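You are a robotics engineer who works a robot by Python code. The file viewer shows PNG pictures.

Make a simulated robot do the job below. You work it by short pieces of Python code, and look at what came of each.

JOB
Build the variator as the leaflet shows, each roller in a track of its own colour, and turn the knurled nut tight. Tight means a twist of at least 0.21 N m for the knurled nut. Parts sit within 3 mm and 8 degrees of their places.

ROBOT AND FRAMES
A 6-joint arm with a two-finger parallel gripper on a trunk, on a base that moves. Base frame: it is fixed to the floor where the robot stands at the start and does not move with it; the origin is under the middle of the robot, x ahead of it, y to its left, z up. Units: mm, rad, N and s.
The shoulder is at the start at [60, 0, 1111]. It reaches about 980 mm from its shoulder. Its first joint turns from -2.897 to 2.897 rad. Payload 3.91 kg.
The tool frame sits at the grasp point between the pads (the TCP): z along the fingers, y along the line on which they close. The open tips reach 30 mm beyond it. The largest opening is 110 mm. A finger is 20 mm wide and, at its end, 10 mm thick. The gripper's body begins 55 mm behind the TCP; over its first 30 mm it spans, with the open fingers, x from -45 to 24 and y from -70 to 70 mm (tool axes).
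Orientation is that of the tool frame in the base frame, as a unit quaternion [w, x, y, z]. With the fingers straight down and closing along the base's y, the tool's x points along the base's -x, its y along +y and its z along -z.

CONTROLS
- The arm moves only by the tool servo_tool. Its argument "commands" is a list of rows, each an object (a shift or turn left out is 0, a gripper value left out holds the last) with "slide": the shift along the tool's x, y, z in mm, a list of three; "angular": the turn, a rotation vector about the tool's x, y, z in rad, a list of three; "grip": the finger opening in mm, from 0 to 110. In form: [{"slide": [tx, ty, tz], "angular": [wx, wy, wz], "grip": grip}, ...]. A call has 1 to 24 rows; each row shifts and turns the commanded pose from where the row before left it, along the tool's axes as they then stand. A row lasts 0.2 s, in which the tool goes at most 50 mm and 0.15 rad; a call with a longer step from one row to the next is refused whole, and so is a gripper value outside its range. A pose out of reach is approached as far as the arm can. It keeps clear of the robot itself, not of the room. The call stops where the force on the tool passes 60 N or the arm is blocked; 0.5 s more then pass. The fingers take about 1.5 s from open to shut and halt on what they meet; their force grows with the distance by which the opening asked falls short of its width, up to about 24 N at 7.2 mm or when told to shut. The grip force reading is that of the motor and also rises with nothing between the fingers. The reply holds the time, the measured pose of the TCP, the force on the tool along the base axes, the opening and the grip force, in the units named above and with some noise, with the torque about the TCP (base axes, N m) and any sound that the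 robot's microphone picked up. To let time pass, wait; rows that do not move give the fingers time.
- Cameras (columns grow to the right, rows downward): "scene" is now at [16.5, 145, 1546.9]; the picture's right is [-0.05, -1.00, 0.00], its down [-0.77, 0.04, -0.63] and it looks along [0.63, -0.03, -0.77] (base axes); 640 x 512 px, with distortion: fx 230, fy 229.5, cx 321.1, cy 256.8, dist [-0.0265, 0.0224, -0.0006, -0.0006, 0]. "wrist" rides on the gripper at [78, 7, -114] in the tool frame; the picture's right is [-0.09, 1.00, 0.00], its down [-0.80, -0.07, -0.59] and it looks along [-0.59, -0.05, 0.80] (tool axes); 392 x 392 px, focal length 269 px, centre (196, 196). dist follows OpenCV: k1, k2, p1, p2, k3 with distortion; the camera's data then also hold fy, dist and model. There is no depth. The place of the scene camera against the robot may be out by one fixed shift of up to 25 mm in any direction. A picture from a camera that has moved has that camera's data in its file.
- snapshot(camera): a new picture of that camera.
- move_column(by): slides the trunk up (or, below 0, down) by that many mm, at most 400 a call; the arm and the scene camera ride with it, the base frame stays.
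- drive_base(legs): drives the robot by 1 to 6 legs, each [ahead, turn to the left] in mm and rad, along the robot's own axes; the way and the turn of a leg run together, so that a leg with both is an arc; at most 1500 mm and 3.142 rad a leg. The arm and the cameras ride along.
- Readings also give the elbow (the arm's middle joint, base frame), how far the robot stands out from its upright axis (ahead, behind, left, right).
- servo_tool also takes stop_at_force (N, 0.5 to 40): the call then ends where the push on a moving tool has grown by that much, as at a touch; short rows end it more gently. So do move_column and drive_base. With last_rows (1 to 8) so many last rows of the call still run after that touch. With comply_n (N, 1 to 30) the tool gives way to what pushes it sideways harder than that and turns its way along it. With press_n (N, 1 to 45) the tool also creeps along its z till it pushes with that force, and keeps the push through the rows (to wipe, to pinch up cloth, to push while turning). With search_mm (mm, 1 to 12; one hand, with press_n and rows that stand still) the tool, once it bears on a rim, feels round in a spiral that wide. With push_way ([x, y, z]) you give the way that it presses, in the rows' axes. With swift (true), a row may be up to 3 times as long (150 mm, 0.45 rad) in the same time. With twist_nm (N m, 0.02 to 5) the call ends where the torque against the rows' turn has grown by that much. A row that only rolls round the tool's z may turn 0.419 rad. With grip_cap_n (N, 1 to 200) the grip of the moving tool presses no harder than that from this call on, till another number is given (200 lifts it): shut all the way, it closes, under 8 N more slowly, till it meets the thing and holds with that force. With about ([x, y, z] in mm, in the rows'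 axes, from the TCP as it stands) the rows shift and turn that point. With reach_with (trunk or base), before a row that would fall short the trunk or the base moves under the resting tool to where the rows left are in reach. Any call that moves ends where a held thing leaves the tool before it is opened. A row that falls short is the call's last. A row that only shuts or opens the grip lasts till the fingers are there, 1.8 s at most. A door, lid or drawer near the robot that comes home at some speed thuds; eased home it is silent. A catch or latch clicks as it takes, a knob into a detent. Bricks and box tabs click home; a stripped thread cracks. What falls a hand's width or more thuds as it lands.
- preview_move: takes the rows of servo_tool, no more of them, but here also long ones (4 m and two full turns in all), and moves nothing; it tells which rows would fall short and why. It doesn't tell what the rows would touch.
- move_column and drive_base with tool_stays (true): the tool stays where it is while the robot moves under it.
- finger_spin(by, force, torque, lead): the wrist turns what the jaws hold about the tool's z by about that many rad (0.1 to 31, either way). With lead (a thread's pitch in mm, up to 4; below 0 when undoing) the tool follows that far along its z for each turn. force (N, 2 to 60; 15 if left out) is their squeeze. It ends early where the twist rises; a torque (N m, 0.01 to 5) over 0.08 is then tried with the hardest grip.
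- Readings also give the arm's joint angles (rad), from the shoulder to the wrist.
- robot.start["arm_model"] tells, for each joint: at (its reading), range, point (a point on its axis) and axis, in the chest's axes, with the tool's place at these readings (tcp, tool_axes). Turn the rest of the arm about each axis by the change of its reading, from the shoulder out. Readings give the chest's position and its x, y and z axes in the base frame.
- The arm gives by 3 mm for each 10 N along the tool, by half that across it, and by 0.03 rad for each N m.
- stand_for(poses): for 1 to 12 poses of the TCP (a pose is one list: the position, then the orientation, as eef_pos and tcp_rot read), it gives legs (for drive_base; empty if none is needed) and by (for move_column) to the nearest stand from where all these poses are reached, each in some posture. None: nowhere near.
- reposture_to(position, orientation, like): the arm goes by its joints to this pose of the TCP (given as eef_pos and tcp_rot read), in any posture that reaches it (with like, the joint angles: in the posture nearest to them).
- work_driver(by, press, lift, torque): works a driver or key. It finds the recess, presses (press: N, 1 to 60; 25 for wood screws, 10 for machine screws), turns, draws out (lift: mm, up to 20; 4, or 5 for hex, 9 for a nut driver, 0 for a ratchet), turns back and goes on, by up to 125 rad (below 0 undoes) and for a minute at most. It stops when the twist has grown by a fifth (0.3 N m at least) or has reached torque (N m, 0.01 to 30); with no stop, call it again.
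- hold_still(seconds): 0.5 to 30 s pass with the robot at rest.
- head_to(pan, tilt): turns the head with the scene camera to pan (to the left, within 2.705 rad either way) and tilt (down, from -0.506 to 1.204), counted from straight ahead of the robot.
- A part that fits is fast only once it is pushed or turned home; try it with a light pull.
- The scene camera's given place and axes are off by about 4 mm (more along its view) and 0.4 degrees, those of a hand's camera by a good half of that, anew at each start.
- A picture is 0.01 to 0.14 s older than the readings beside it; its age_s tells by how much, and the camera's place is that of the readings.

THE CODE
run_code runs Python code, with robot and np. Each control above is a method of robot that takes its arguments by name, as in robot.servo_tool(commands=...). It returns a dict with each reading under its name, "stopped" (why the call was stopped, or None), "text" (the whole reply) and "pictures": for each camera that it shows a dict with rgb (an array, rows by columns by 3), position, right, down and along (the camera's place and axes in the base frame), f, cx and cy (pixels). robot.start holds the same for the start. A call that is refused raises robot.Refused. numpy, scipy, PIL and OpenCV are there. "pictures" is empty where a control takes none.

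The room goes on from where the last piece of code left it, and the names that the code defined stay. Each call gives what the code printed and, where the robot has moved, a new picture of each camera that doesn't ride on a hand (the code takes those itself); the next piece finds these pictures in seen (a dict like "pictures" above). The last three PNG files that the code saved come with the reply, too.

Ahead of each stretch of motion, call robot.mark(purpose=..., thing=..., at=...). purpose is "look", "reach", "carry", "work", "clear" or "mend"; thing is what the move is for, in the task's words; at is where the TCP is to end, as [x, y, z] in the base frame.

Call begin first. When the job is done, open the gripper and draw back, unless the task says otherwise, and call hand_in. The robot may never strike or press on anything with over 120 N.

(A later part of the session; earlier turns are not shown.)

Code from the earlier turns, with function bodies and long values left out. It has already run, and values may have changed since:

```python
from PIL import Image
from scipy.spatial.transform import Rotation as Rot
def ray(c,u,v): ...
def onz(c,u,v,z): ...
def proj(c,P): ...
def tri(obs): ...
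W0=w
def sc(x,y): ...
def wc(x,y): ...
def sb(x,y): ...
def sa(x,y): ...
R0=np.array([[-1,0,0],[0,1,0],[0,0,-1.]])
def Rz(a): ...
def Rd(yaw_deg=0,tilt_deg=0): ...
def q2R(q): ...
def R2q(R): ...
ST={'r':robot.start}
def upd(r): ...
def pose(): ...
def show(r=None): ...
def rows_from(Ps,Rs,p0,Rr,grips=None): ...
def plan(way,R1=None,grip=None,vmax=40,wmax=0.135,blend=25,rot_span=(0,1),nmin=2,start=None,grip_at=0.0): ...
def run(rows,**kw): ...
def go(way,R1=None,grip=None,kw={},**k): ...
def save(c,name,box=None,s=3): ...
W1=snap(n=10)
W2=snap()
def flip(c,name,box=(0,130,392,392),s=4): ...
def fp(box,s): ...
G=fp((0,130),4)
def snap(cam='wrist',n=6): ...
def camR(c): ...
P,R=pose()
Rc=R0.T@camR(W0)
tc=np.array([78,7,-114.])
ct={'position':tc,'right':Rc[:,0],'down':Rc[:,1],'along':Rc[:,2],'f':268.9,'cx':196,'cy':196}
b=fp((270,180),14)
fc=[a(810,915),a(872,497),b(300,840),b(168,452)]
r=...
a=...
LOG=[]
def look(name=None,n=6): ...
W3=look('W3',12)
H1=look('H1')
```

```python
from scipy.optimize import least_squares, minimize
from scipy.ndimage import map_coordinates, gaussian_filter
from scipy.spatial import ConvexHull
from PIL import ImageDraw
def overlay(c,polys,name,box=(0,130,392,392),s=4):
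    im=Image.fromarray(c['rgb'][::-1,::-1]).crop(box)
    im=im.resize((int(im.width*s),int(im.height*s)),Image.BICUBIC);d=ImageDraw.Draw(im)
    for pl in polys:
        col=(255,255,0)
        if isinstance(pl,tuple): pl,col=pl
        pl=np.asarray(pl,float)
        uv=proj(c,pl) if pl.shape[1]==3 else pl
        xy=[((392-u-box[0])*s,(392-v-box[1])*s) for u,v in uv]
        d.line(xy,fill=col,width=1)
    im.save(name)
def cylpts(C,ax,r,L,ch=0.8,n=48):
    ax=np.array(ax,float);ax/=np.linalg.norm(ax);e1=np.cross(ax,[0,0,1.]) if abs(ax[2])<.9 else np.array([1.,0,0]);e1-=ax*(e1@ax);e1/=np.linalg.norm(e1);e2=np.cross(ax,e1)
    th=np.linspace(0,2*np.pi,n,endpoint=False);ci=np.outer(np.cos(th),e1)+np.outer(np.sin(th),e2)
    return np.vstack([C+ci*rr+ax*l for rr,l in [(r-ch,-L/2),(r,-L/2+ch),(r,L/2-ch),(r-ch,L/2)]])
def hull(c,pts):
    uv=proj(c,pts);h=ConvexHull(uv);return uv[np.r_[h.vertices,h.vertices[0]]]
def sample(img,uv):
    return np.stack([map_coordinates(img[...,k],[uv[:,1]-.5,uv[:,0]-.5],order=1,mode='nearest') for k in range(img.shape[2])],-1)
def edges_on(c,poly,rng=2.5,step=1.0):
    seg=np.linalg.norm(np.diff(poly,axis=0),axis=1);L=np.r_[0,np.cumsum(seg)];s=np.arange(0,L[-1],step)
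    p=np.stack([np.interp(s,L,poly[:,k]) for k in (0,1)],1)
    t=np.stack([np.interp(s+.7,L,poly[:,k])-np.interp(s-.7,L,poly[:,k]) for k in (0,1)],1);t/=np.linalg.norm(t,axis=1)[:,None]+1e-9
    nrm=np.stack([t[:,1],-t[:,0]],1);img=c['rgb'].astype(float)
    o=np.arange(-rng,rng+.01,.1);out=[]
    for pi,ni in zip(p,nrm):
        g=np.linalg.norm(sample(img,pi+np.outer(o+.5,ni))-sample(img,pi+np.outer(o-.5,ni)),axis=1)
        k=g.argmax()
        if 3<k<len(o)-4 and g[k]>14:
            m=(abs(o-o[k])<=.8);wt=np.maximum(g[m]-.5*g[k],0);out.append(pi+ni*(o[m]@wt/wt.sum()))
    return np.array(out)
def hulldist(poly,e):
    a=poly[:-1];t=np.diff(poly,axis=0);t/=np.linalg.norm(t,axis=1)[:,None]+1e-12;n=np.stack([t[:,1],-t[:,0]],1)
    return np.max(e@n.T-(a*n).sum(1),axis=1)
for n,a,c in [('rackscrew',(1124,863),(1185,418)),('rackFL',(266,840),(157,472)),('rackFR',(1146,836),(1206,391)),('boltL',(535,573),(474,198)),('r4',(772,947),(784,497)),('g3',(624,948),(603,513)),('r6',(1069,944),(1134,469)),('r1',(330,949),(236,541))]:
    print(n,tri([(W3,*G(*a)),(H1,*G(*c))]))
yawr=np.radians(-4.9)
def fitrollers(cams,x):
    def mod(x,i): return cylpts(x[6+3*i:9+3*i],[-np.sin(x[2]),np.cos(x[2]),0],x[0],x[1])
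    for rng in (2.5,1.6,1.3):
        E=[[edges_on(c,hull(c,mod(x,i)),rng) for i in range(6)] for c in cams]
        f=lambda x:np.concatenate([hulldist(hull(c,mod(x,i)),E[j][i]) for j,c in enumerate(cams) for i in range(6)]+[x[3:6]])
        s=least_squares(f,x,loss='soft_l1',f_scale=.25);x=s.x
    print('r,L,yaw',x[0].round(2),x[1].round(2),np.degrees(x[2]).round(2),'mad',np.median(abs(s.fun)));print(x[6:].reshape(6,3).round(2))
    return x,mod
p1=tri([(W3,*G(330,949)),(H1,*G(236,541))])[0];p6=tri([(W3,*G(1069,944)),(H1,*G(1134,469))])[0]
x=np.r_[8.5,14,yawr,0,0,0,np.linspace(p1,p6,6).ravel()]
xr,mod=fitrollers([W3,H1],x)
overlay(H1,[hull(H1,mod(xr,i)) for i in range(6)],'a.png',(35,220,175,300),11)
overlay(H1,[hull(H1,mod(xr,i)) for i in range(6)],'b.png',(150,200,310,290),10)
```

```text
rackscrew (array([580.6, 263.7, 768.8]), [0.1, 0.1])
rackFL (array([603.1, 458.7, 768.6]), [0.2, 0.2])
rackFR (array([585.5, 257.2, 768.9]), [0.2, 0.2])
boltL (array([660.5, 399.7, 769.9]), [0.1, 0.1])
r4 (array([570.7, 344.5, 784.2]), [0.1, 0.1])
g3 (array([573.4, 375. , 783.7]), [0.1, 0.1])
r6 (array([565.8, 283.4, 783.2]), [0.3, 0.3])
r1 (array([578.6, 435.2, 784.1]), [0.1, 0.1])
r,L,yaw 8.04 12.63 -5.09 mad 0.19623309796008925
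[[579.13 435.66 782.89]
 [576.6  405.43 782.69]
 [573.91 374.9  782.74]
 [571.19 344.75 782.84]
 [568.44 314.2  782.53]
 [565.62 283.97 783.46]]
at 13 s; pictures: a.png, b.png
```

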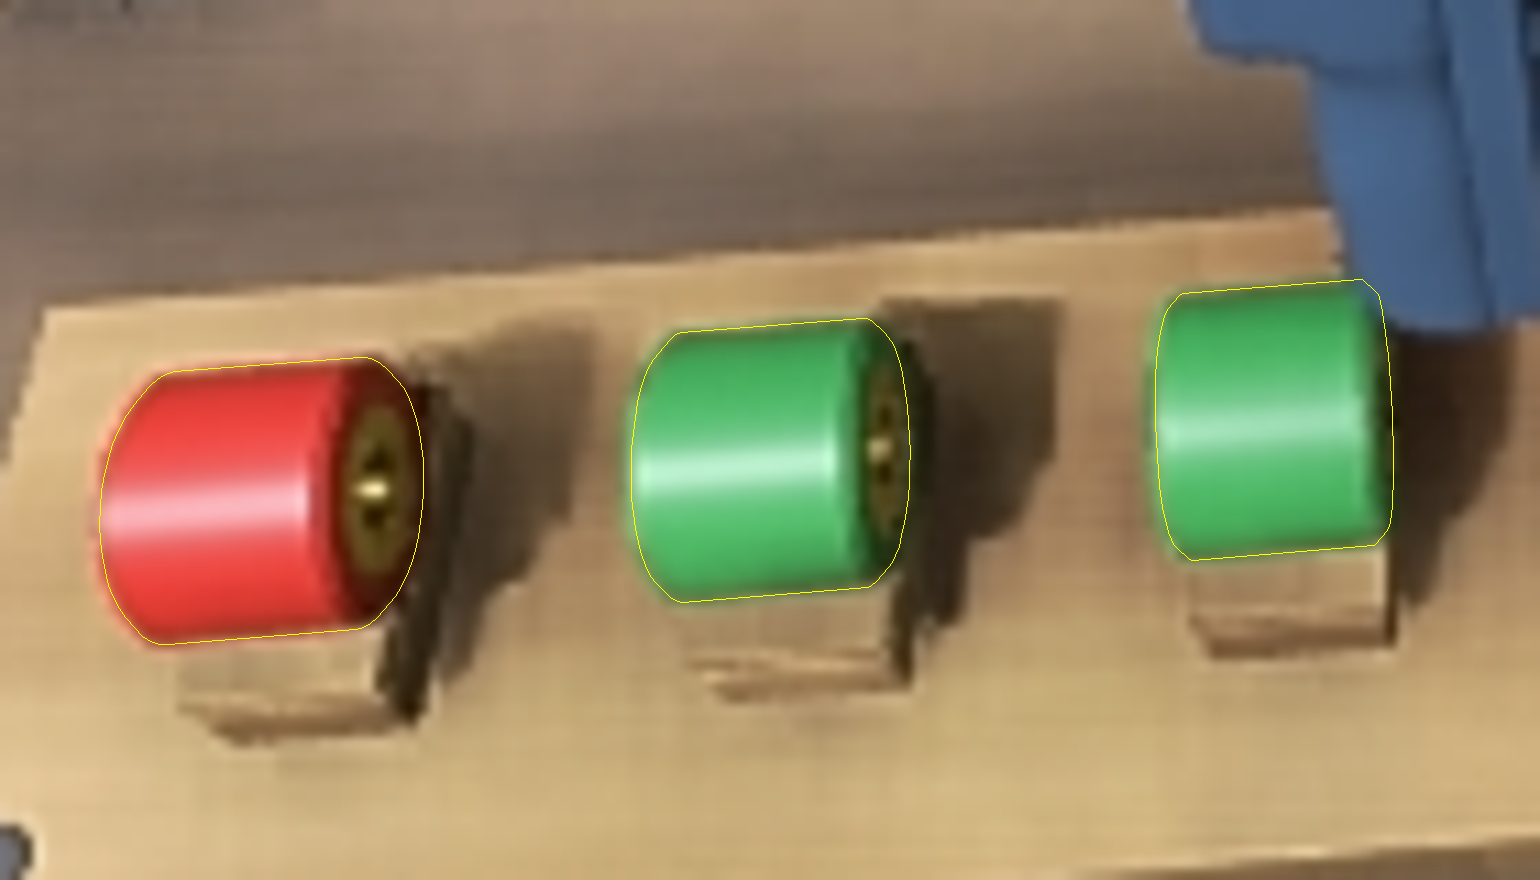

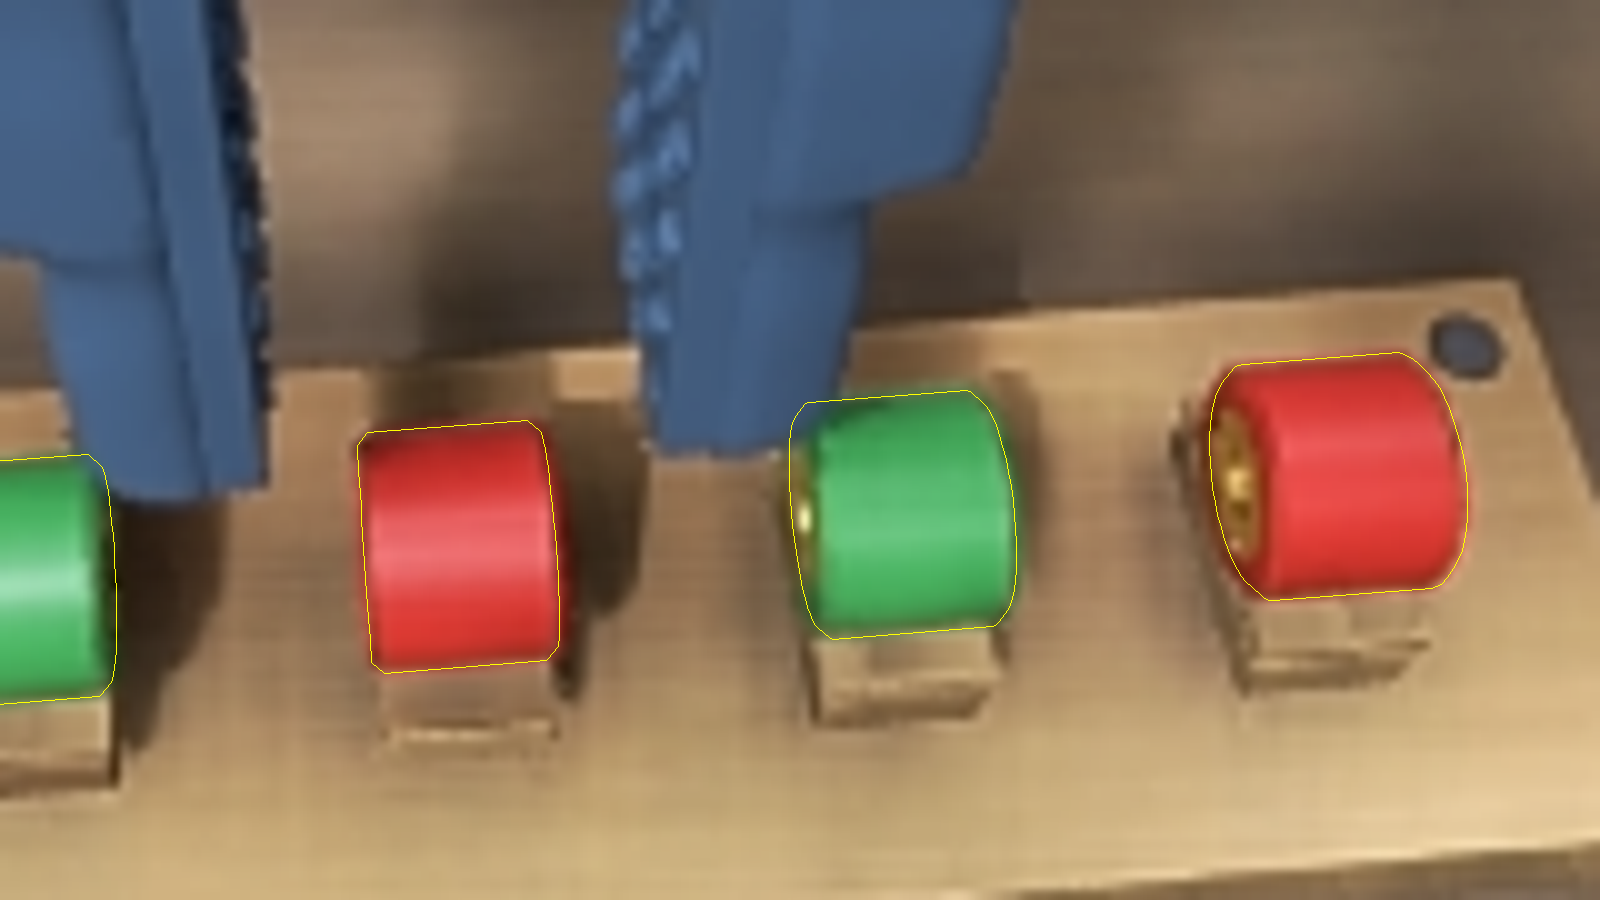

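```python
b=fp((150,200),10)
for u,v in [b(268,487),b(655,455),b(200,495),b(130,503),b(760,452)]:
    o,d=ray(ct,u,v);print((o+d*(30-o[2])/d[2]).round(2))
def hmodel(h):
    cx,cy,dl=h['cx'],h['cy'],np.radians(h['dl']);out=[]
    def T(a,pts):
        pts=np.array(pts,float);return pts@Rz(a+dl).T+[cx,cy,0]
    th=np.linspace(0,2*np.pi,73)
    def circ(r,z): return np.stack([cx+r*np.cos(th),cy+r*np.sin(th),z+0*th],1)
    out+=[(circ(h['ro'],h['zr']),(255,255,0)),(circ(h['ri'],h['zr']),(255,255,0)),(circ(h['bo'],h['zb']),(0,255,255)),(circ(h['bi'],h['zb']),(0,255,255)),(circ(h['rs'],h['zs']),(0,255,255))]
    w=h['w']/2
    for k in range(6):
        a=np.radians(30+60*k)
        for s in (1,-1):
            out.append((T(a,[[w*3**.5,s*w,h['zw']],[h['ri'],s*w,h['zw']]]),(255,0,255)))
        out.append((T(a,[[h['r0'],w,h['zf']],[h['r0'],-w,h['zf']]]),(0,0,255)))
    for k in range(3):
        a=np.radians(60+120*k);g=h['gw']/2
        out.append((T(a,[[h['g0'],g,h['zg']],[h['g1'],g,h['zg']],[h['g1'],-g,h['zg']],[h['g0'],-g,h['zg']],[h['g0'],g,h['zg']],[h['g0'],g,h['zw']],[h['g0'],-g,h['zw']],[h['g0'],-g,h['zg']]]),(255,128,0)))
    return out
h=dict(cx=700.8,cy=348.6,dl=-4.7,ro=46,ri=43.5,zr=828,bo=13.7,bi=10.3,zb=826,rs=5,zs=859,w=14.4,zw=822,r0=25.5,zf=816,gw=4,g0=35.5,g1=45.5,zg=840)
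overlay(W3,hmodel(h),'a.png',(120,160,240,270),12)
overlay(W2,hmodel(h),'c.png',(140,235,230,330),14)
```

```text
[ 8.8 12.5 30. ]
[  8.77 -10.2   30.  ]
[ 8.95 16.45 30.  ]
[ 9.09 20.51 30.  ]
[  9.13 -16.36  30.  ]
at 13 s; pictures: a.png, c.png
```

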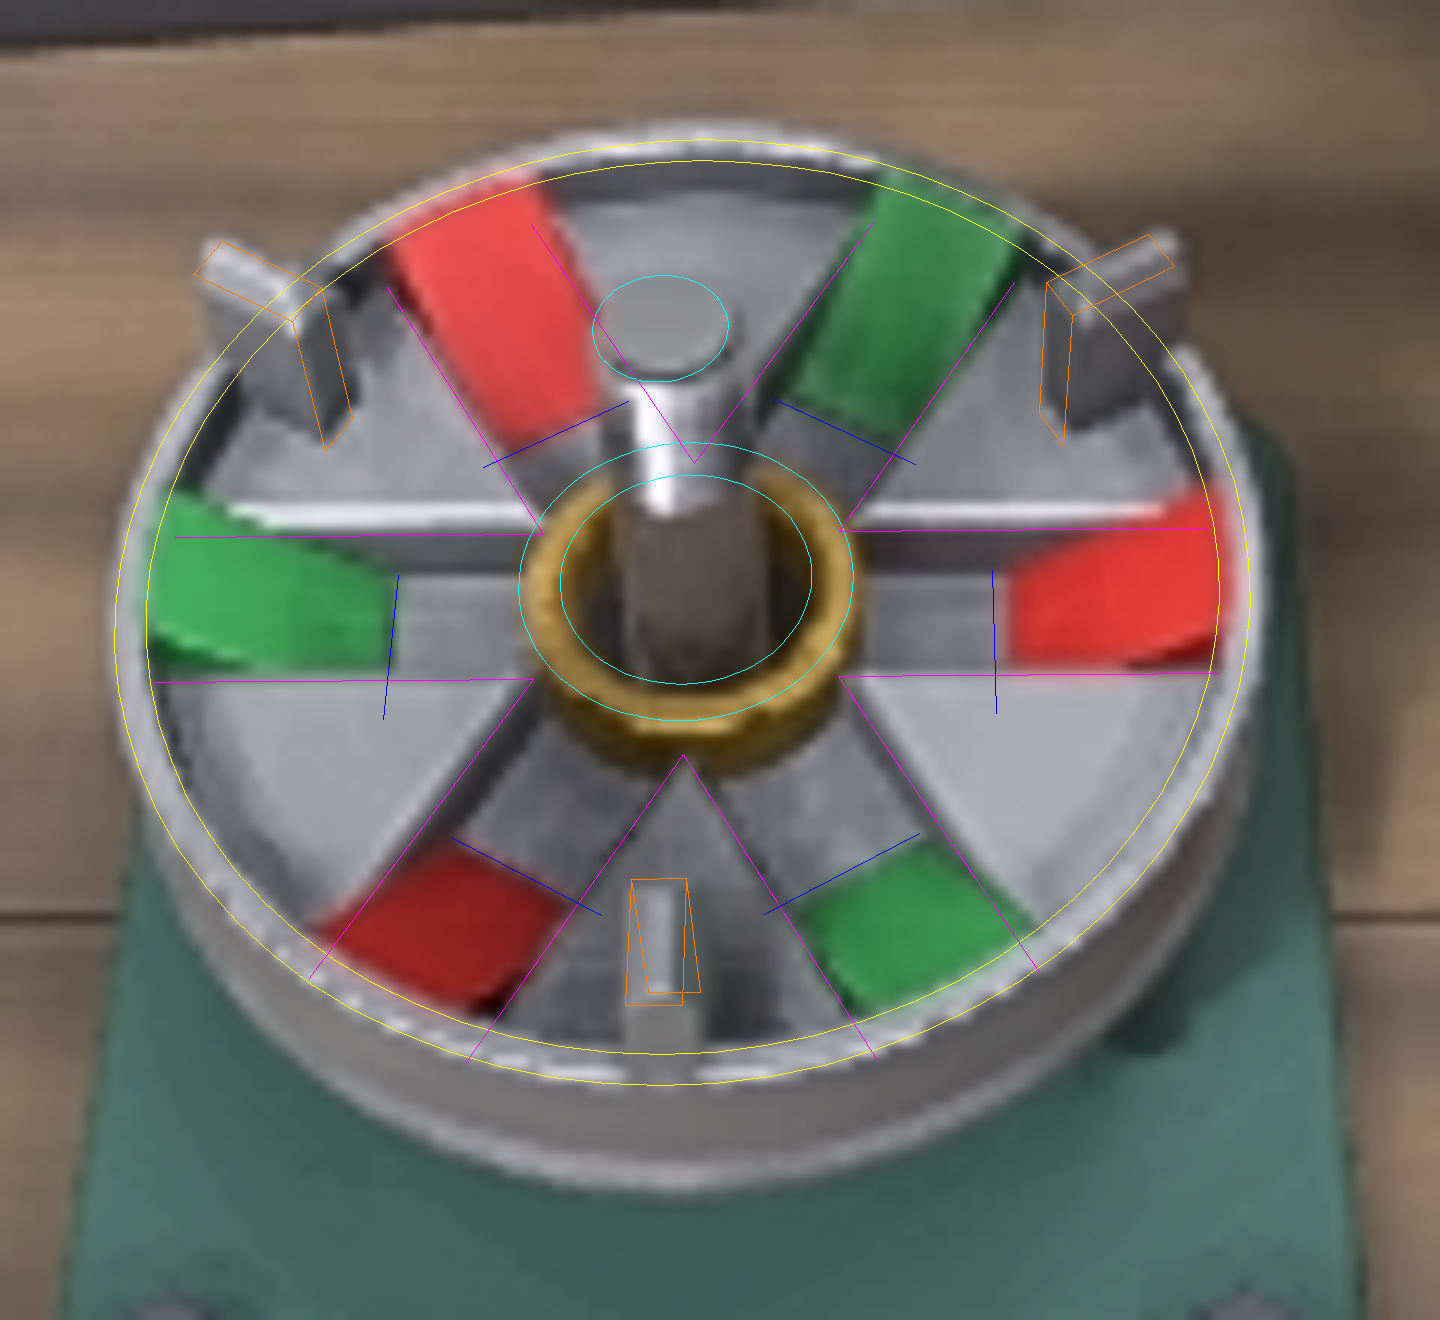

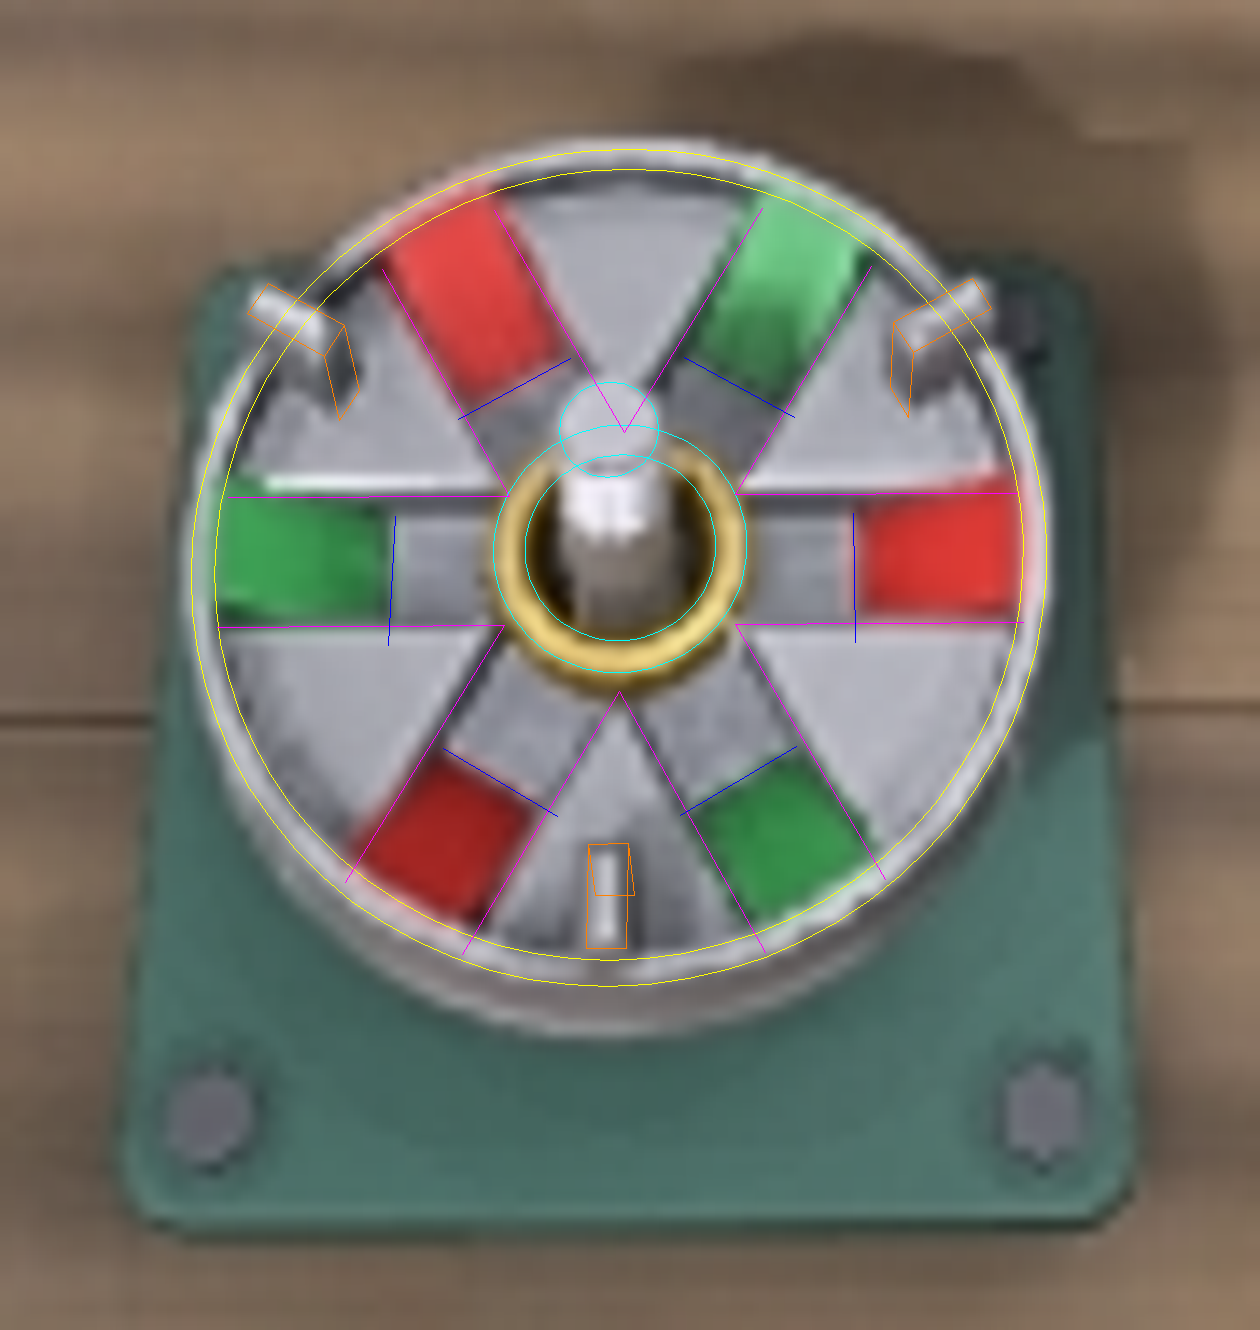

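```python
ECAM=np.array([-0.3,-1.2,2.1])
def fix(c):
    if 'pos0' not in c: c['pos0']=np.array(c['position'],float)
    Rt=camR(c)@Rc.T;c['Rt']=Rt;c['Pt']=c['pos0']-Rt@tc;c['position']=c['pos0']+Rt@ECAM;return c
for c in (W0,W1,W2,W3,H1): fix(c)
def ypr(R): return Rot.from_matrix(R@R0.T).as_euler('ZYX',degrees=True).round(2)
def look(name=None,n=6,quiet=False):
    c=fix(snap(n=n));r=ST['r'];c['eef']=np.array(r['eef_pos']);c['Re']=q2R(r['tcp_rot']);c['gap']=r['finger_gap'];c['name']=name;LOG.append(c)
    if not quiet: print(name,'TCP',c['Pt'].round(2),'tip',(c['Pt']+30*c['Rt'][:,2]).round(2),'ypr',ypr(c['Rt']),'eef-cam',(c['eef']-c['Pt']).round(1))
    return c
def pose():
    c=fix(dict(robot.snapshot(camera='wrist')['pictures']['wrist']));return c['Pt'],c['Rt']
x=xr.copy();x[8::3]-=2.1;x[7::3]-=1.2
xr,mod=fitrollers([W3,H1],x)
ROL=xr[6:].reshape(6,3).copy();ROL[:,2]=np.median(ROL[:,2])
YR=-5.0
def fwd(y): return np.array([np.cos(np.radians(y)),np.sin(np.radians(y)),0])
def lat(y): return fwd(y+90)
def pickpos(i,off,d): return ROL[i]-off*fwd(YR)+[0,0,8-d+30]
T=pickpos(3,-3,6);print(T,pose()[0])
robot.mark(purpose='reach',thing='red roller',at=T.tolist())
go([T+[0,0,14],T],Rd(YR),vmax=8,blend=6,kw=dict(stop_at_force=4))
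c=look('P1');flip(c,'a.png',(130,170,260,290),9)
```

```text
r,L,yaw 8.05 12.42 -4.76 mad 0.19958406737207213
[[579.42 434.63 780.64]
 [576.91 404.38 780.42]
 [574.27 374.   780.33]
 [571.46 343.51 780.83]
 [568.72 312.83 780.25]
 [565.92 282.55 781.15]]
[574.44553536 343.24725534 812.53118111] [571.61497488 343.91370563 840.63068413]
t 14.3 pos [576.4, 343.3, 813.6] ypr [-4.7  -0.   -0.11] F [0.1, -0.4, -0.2] M [0.0, 0.01, -0.01] gap 20.5 gf 0.1 stop None q [-0.731, 0.524, 0.0, 1.857, 0.0, 0.761, 0.813]
P1 TCP [575.99 342.13 813.84] tip [575.94 342.   783.84] ypr [-4.7   0.07 -0.26] eef-cam [ 0.4  1.2 -0.2]
at 14 s; pictures: scene, a.png
```

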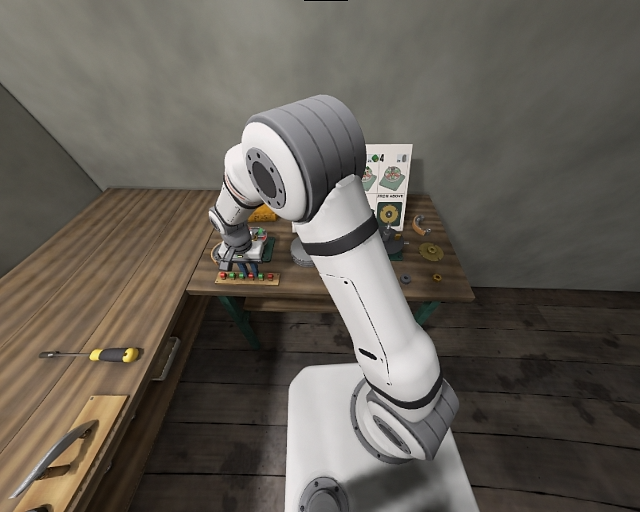

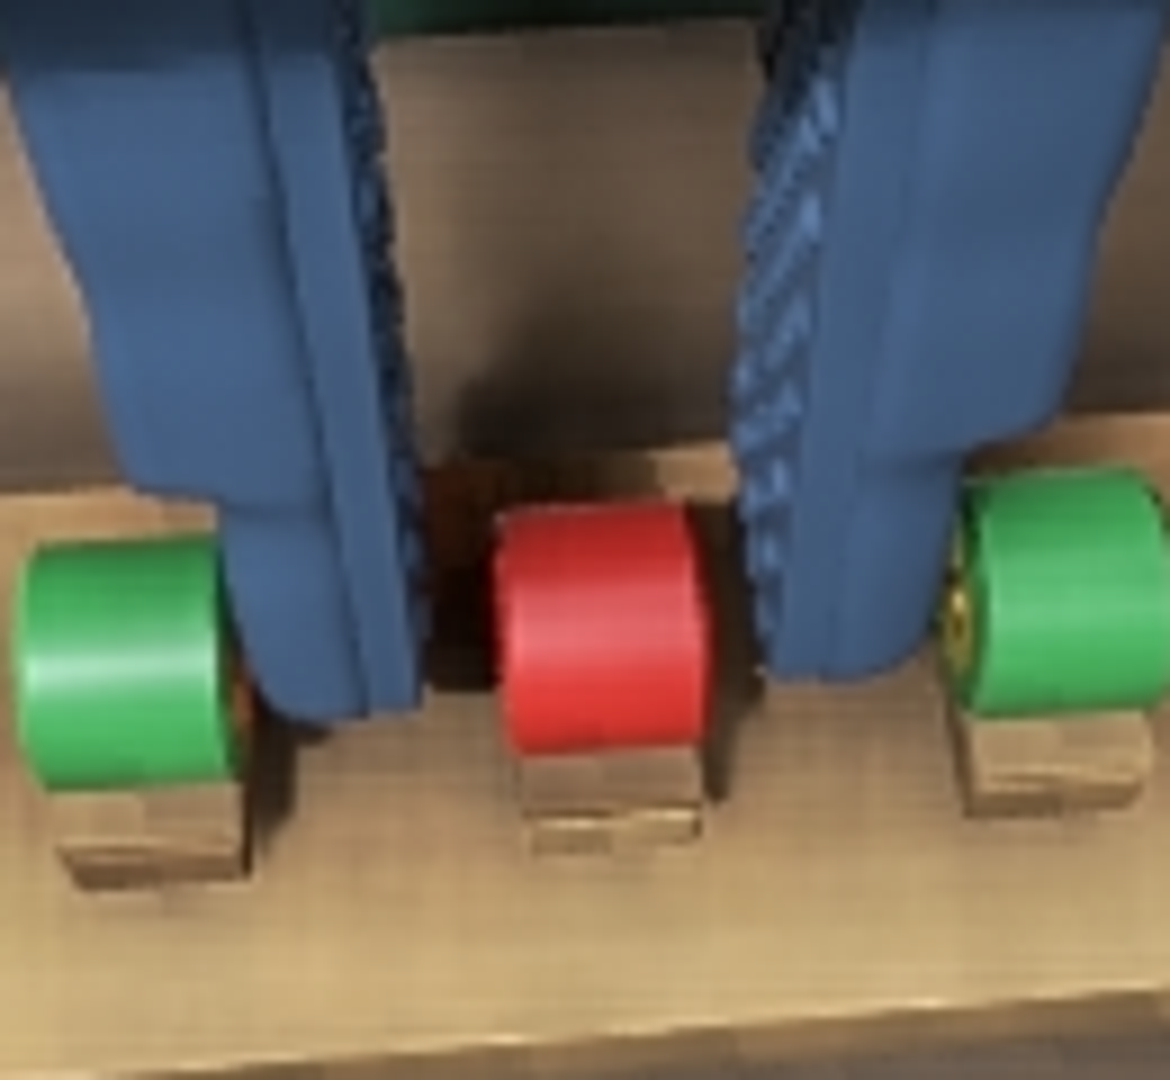

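```python
P1=c
def shifted(c,d):
    e=dict(c);e['position']=c['position']+d;return e
def finger_mask_ok(c,e):
    col=sample(c['rgb'].astype(float),e);ok=np.ones(len(e),bool)
    for dx in (-1.5,0,1.5):
        for dy in (-1.5,0,1.5):
            col=sample(c['rgb'].astype(float),e+[dx,dy]);ok&=~((col[:,2]>col[:,1]+8)&(col[:,2]>col[:,0]+25))
    return ok
def rmod(C,yaw=YR): return cylpts(C,lat(yaw),8.05,12.6)
def viewoff(c,idx,d=None):
    d=np.zeros(3) if d is None else d
    for rng in (3,2,1.4):
        E=[edges_on(c,hull(shifted(c,d),rmod(ROL[i])),rng) for i in idx];E=[e[finger_mask_ok(c,e)] for e in E]
        s=least_squares(lambda d:np.concatenate([hulldist(hull(shifted(c,d),rmod(ROL[i])),e) for i,e in zip(idx,E)]),d,loss='soft_l1',f_scale=.25,diff_step=None);d=s.x
    return d.round(2),np.median(abs(s.fun)).round(2)
ROL[:,:2]=np.polyval(np.polyfit(np.arange(6),ROL[:,:2],1),np.arange(6)[:,None])
print(ROL.round(2))
for c in (W2,W3,H1,P1): print(viewoff(c,range(6)))
for c in (W3,H1,P1): print((c['eef']-c['Pt']).round(2))
overlay(P1,[hull(P1,rmod(ROL[i])) for i in range(6)],'a.png',(10,205,350,300),4.6)
```

```text
[[579.56 434.76 780.53]
 [576.85 404.31 780.53]
 [574.14 373.87 780.53]
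 [571.43 343.43 780.53]
 [568.72 312.99 780.53]
 [566.01 282.54 780.53]]
(array([-0.43, -0.18,  5.77]), np.float64(0.26))
(array([-0.05,  0.13,  0.62]), np.float64(0.2))
(array([-0.01, -0.04, -0.06]), np.float64(0.24))
(array([-1.03,  1.78, -0.52]), np.float64(0.29))
[-0.68  0.64 -1.18]
[-0.21 -0.31  1.47]
[ 0.41  1.17 -0.24]
at 14 s; pictures: a.png
```

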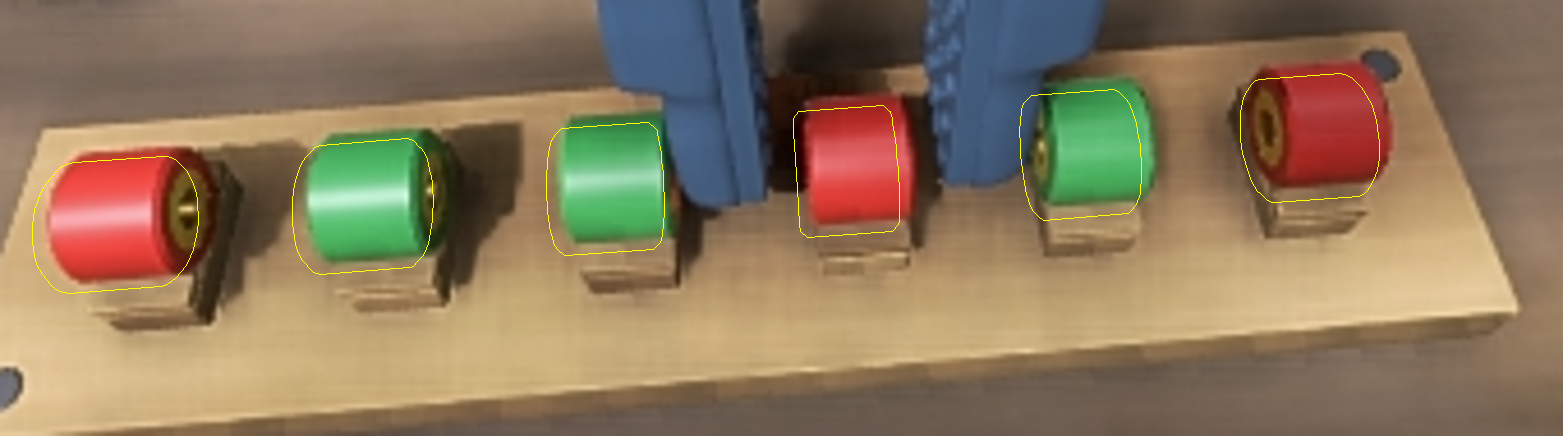

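```python
def moved(c,v):
    e=dict(c);e['position']=c['position']+v[:3]
    if len(v)>3:
        Q=Rot.from_rotvec(np.radians(v[3:6])).as_matrix()
        for k in ('right','down','along'): e[k]=Q@c[k]
    return e
def line_edges(c,Pa,Pb,rng=2.5,trim=.08):
    uv=proj(c,np.array([Pa+(Pb-Pa)*trim,Pb+(Pa-Pb)*trim]))
    e=edges_on(c,uv,rng)
    if len(e)==0: return np.zeros((0,2))
    e=e[(e.min(1)>2)&(e.max(1)<390)]
    return e[finger_mask_ok(c,e)] if len(e) else e
def line_res(c,Pa,Pb,e):
    a,b=proj(c,np.array([Pa,Pb]));t=(b-a)/np.linalg.norm(b-a);return (e-a)@np.array([t[1],-t[0]])
cams=[W2,W3,H1,P1]
def rackm(g):
    C=np.array(g[:3]);l=lat(g[3]);f=fwd(g[3])
    rol=[C+l*g[4]*(2.5-i) for i in range(6)]
    K=C+[0,0,-g[7]]+f*g[10]+l*g[11];a=g[8]/2;b=g[9]/2
    co=[K+a*l+b*f,K-a*l+b*f,K-a*l-b*f,K+a*l-b*f]
    return rol,co
g=np.array([572.8,358.6,780.5,-5,30.56,8.05,12.6,14.1,202.3,45,0,0]);V=np.zeros((4,6));V[3,:3]=[-1,1.8,-.5];V[0,:3]=[-.4,-.2,5.7]
xx=np.r_[g,V.ravel()]
for rng in (3,2,1.5):
    rol,co=rackm(xx[:12]);E=[]
    for j,c in enumerate(cams):
        m=moved(c,xx[12+6*j:18+6*j]);er=[edges_on(c,hull(m,cylpts(p,lat(xx[3]),xx[5],xx[6])),rng) for p in rol];er=[e[finger_mask_ok(c,e)] for e in er]
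        E.append((er,[line_edges(m,co[k],co[(k+1)%4],rng) for k in (0,1,3,2)]))
    def f(x):
        rol,co=rackm(x[:12]);out=[]
        for j,c in enumerate(cams):
            v=x[12+6*j:18+6*j];m=moved(c,v)
            out+=[hulldist(hull(m,cylpts(p,lat(x[3]),x[5],x[6],n=32)),e) for p,e in zip(rol,E[j][0])]
            out+=[line_res(m,co[k],co[(k+1)%4],e) for k,e in zip((0,1,3,2),E[j][1])]
            out+=[v[:3]*.25,v[3:]*1.2]
        return np.concatenate(out)
    s=least_squares(f,xx,loss='soft_l1',f_scale=.3,max_nfev=25);xx=s.x
print(xx[:12].round(2));print(xx[12:].reshape(4,6).round(2),np.median(abs(s.fun)))
rol,co=rackm(xx[:12]);m=moved(P1,xx[30:36])
def intool(m,P): return Rc@camR(m).T@(P-m['position'])+tc+ECAM
print('r4 in tool',intool(m,rol[3]))
overlay(m,[hull(m,cylpts(p,lat(xx[3]),xx[5],xx[6])) for p in rol]+[np.array(co+co[:1])],'a.png',(5,205,355,310),4.5)
```

```text
[ 5.7273e+02  3.5958e+02  7.8336e+02 -4.9800e+00  3.0160e+01  7.9600e+00
  1.2150e+01  1.4510e+01  1.9988e+02  4.3810e+01  1.0000e-02  2.0000e-01]
[[-0.23 -1.43  1.17  0.32  0.   -0.04]
 [-0.63 -0.4  -1.03  0.37 -0.19  0.06]
 [ 1.    0.3   0.05  0.17 -0.04  0.04]
 [ 0.02  1.9  -0.11  0.33 -0.03  0.  ]] 0.18211922260365276
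r4 in tool [ 4.57392785 -0.53167828 30.35042938]
at 14 s; pictures: a.png
```

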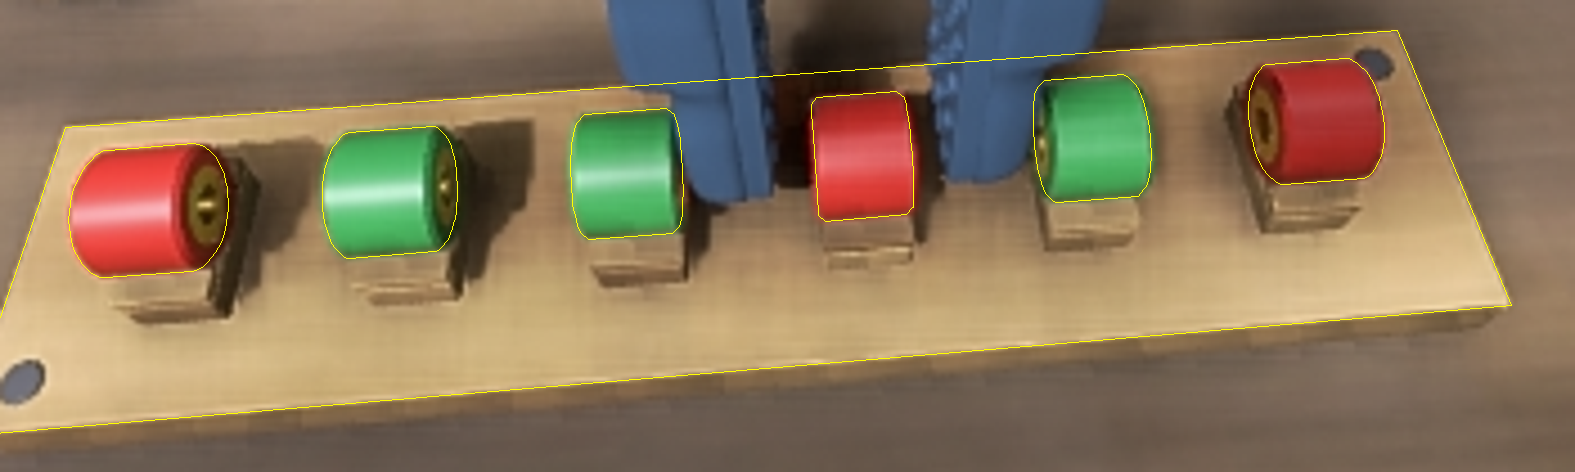

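```python
RK=xx[:12].copy()
robot.mark(purpose='reach',thing='red roller',at=[576,343,813.5])
r=run([{'grip':0}],grip_cap_n=10)
print(r['text'])
c=look('G1');flip(c,'a.png',(130,170,260,290),9)
```

```text
t 15.7 pos [576.6, 343.4, 813.3] ypr [-4.7   0.11 -0.12] F [0.2, 0.1, 1.0] M [-0.02, 0.03, -0.02] gap 12.5 gf 8.4 stop None q [-0.731, 0.525, 0.0, 1.857, 0.0, 0.761, 0.813]
time_s: 15.7
eef_pos: [576.6, 343.4, 813.3]
tcp_rot: [-0.001, 0.041, 0.999, -0.001]
ft_force: [0.2, 0.1, 1.0]
mean force: [-0.13, -0.11, 0.26]
moment: [-0.02, 0.03, -0.02]
finger_gap: 12.5
gripper_force: 8.4
joint angles: [-0.731, 0.525, 0.0, 1.857, 0.0, 0.761, 0.813]
elbow: [362.7, 153.4, 1261.6]
joints allow a turn about the tool's z of: [2.094, -3.84]
trunk travel left (down, up): [-356.0, 254.0]
robot x, y, heading: [130.5, 0.3, 0.001]
stands out: [504.0, 260.0, 403.0, 263.0]
chest position: [130.9, -1.8, 933.8]
chest axes: [[1.0, 0.0002, -0.0001], [-0.0002, 1.0, 0.0], [0.0001, 0.0, 1.0]]
head pan, tilt: [-0.054, 0.885]
G1 TCP [576.18 342.31 813.57] tip [576.1  342.17 783.57] ypr [-4.68  0.12 -0.28] eef-cam [ 0.4  1.1 -0.3]
at 16 s; pictures: scene, a.png
```

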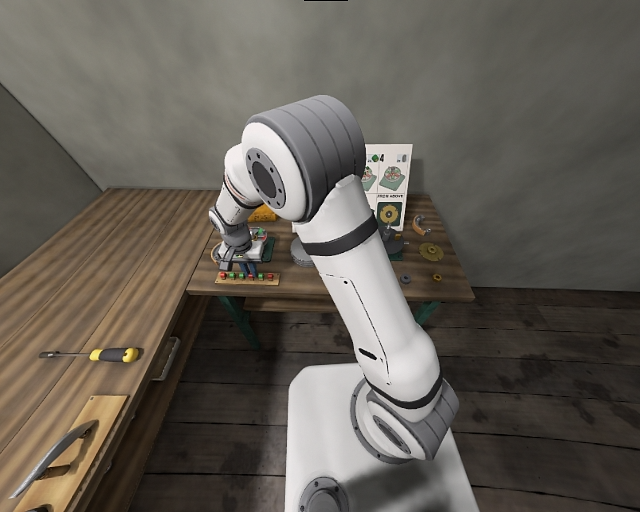

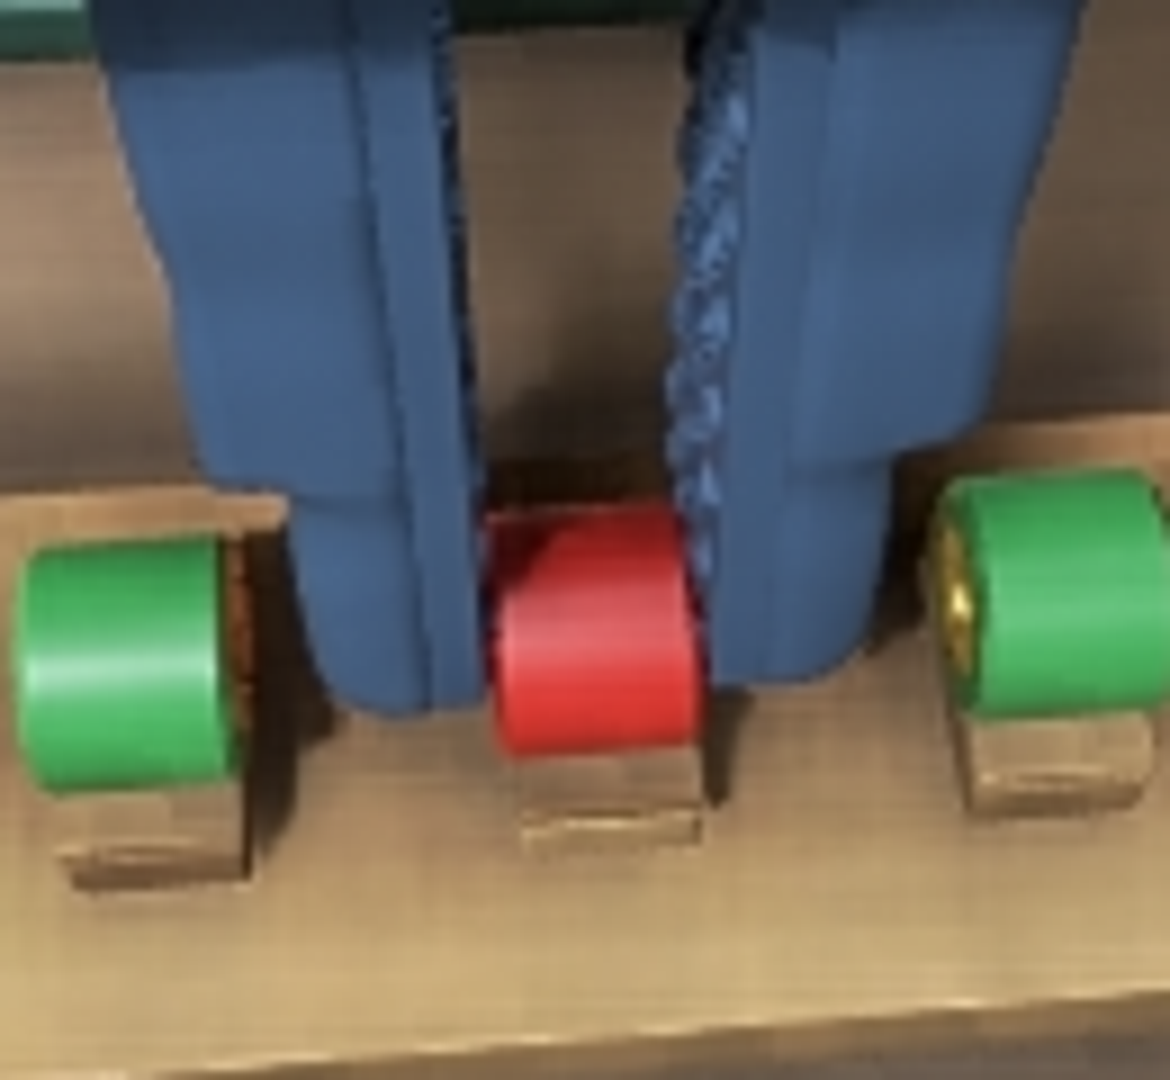

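```python
G1=c
HC=np.array([700.6,347.5,0]);DL=-4.8
T=HC+19.5*fwd(150+DL)+[0,0,882]
robot.mark(purpose='carry',thing='red roller',at=[T[0],T[1],855])
p,_=pose()
go([p+[0,0,45],[630,352,895],T+[-4,-1,13],T],Rd(-30+DL),vmax=28,blend=25,rot_span=(0.12,0.9))
c=look('A1',10);A1=c;flip(c,'a.png',(80,140,310,330),6)
```

```text
t 17.7 pos [683.0, 361.4, 881.3] ypr [-34.91  -0.07   0.14] F [0.4, 0.3, 0.7] M [0.02, 0.03, 0.01] gap 12.5 gf 8.2 stop None q [-0.632, 0.635, 0.0, 1.445, 0.0, 1.058, 1.241]
A1 TCP [684.17 360.76 880.16] tip [684.2  360.82 850.16] ypr [-3.48e+01  2.00e-02  1.30e-01] eef-cam [-1.2  0.6  1.1]
at 18 s; pictures: scene, a.png
```

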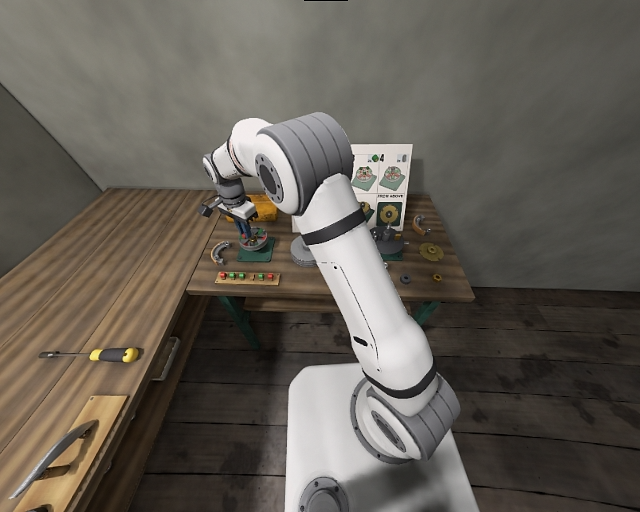

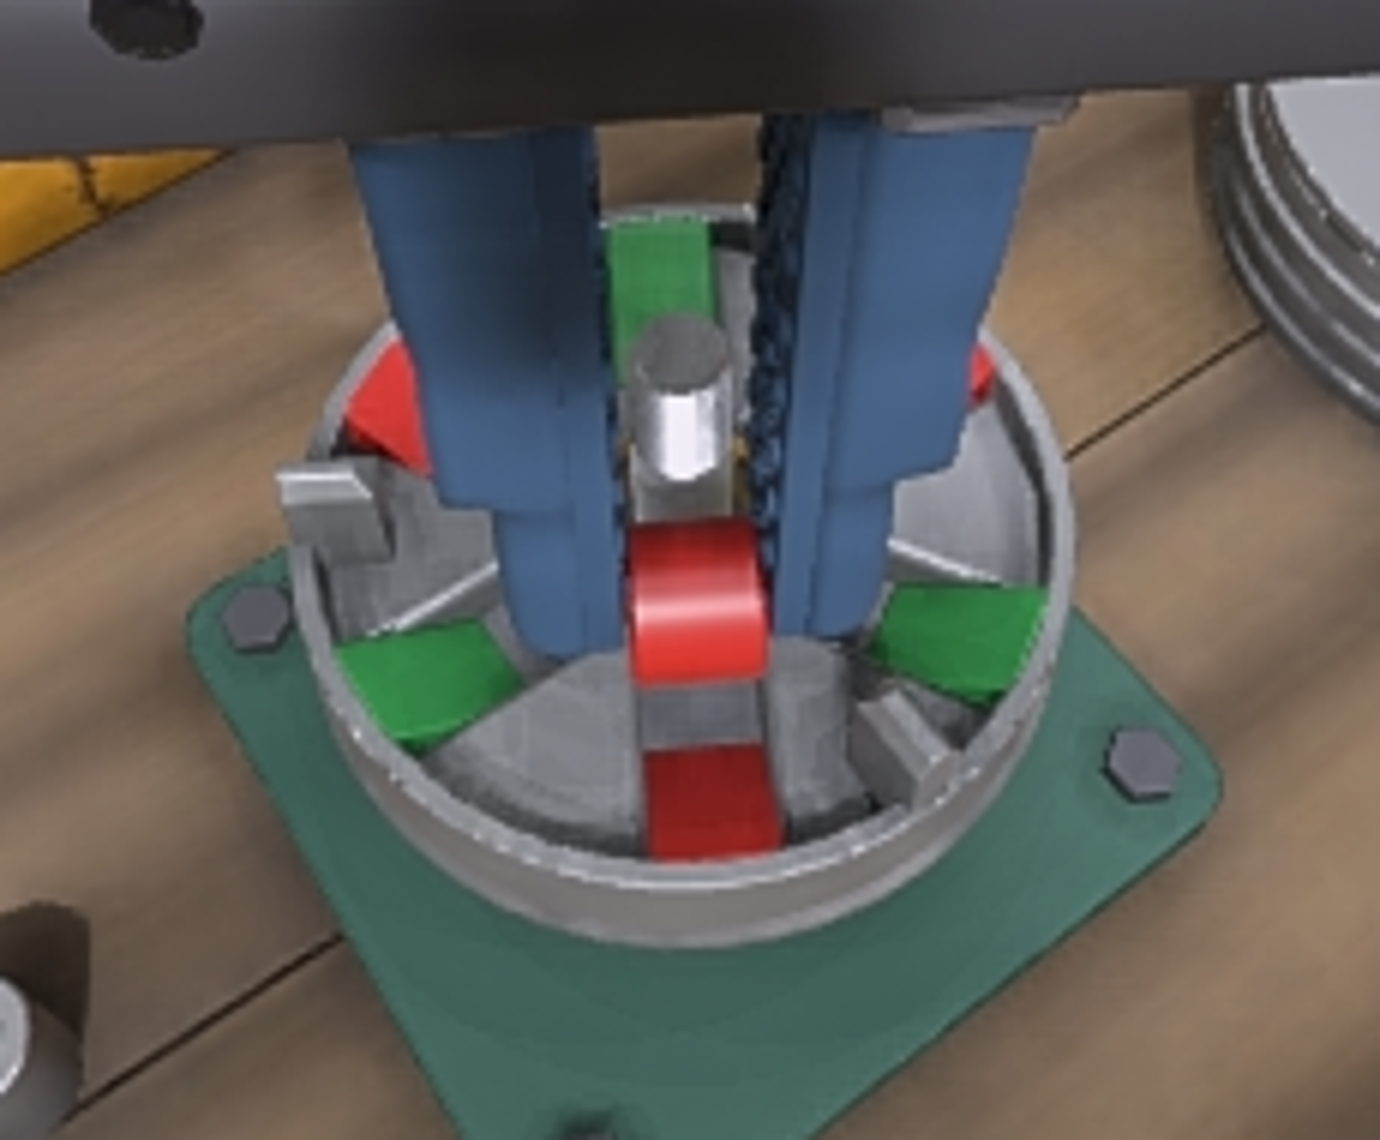

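```python
Rct=Rot.from_rotvec(np.radians([-0.28,-0.05,0])).as_matrix()@Rc
fobs=[(fc[0],[9.7,55.85,30]),(fc[1],[-9.7,55.85,30]),(fc[2],[9.7,-55.85,30]),(fc[3],[-9.7,-55.85,30]),(fp((150,200),10)(268,487),[9.7,11.2,30]),(fp((150,200),10)(655,455),[9.7,-11.2,30])]
def toolcam(t): return {'position':np.array(t),'right':Rct[:,0],'down':Rct[:,1],'along':Rct[:,2],'f':268.9,'cx':196,'cy':196}
s=least_squares(lambda t:np.concatenate([proj(toolcam(t),np.array(P))[0]-uv for uv,P in fobs]),tc);tct=s.x;print(tct,s.fun.round(2))
CT=toolcam(tct)
def fix(c):
    if 'pos0' not in c: c['pos0']=np.array(c['position'],float)
    if 'Rt' not in c: c['Rt']=camR(c)@Rc.T
    Rt=c['Rt'];c['Pt']=c['pos0']-Rt@tc;c['position']=c['Pt']+Rt@tct;M=Rt@Rct
    c['right'],c['down'],c['along']=M[:,0],M[:,1],M[:,2];return c
for c in (W0,W1,W2,W3,H1,P1,G1,A1): fix(c)
def toolpose(m):
    Rt=camR(m)@Rct.T;return m['position']-Rt@tct,Rt
a=fp((80,140),6);A=fp((120,160),12);C=fp((140,235),14)
# hand-picked points: kind,k,side
HN=['cx','cy','dl','r0','zf','wr','zs','bd','zbolt','gin','zg','gout','rtop','ztop']
def hp(h,kind,k=0,s=0):
    c0=np.array([h['cx'],h['cy'],0]);dl=h['dl']
    if kind=='ramp': return c0+fwd(30+60*k+dl)*h['r0']+lat(30+60*k+dl)*s*h['wr']/2+[0,0,h['zf']]
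    if kind=='rtop': return c0+fwd(30+60*k+dl)*h['rtop']+lat(30+60*k+dl)*s*h['wr']/2+[0,0,h['ztop']]
    if kind=='stud': return c0+[0,0,h['zs']]
    if kind=='bolt': return c0+fwd(45+90*k+dl)*h['bd']*2**.5+[0,0,h['zbolt']]
    if kind=='gin': return c0+fwd(60+120*k+dl)*h['gin']+[0,0,h['zg']]
    if kind=='gout': return c0+fwd(60+120*k+dl)*h['gout']+[0,0,h['zg']]
h=dict(cx=700.6,cy=347.5,dl=-4.8,r0=26,zf=815,wr=13,zs=858,bd=47,zbolt=769,gin=37,zg=840,gout=46,rtop=43.5,ztop=828)
flip(A1,'a.png',(110,200,200,290),14);flip(A1,'b.png',(185,190,290,295),12)
```

```text
[  77.96379464    5.08525087 -112.06032987] [-0.18 -0.24  0.15 -0.43  0.18  0.64 -0.05  0.57 -0.02 -0.28 -0.06 -0.22]
at 18 s; pictures: a.png, b.png
```

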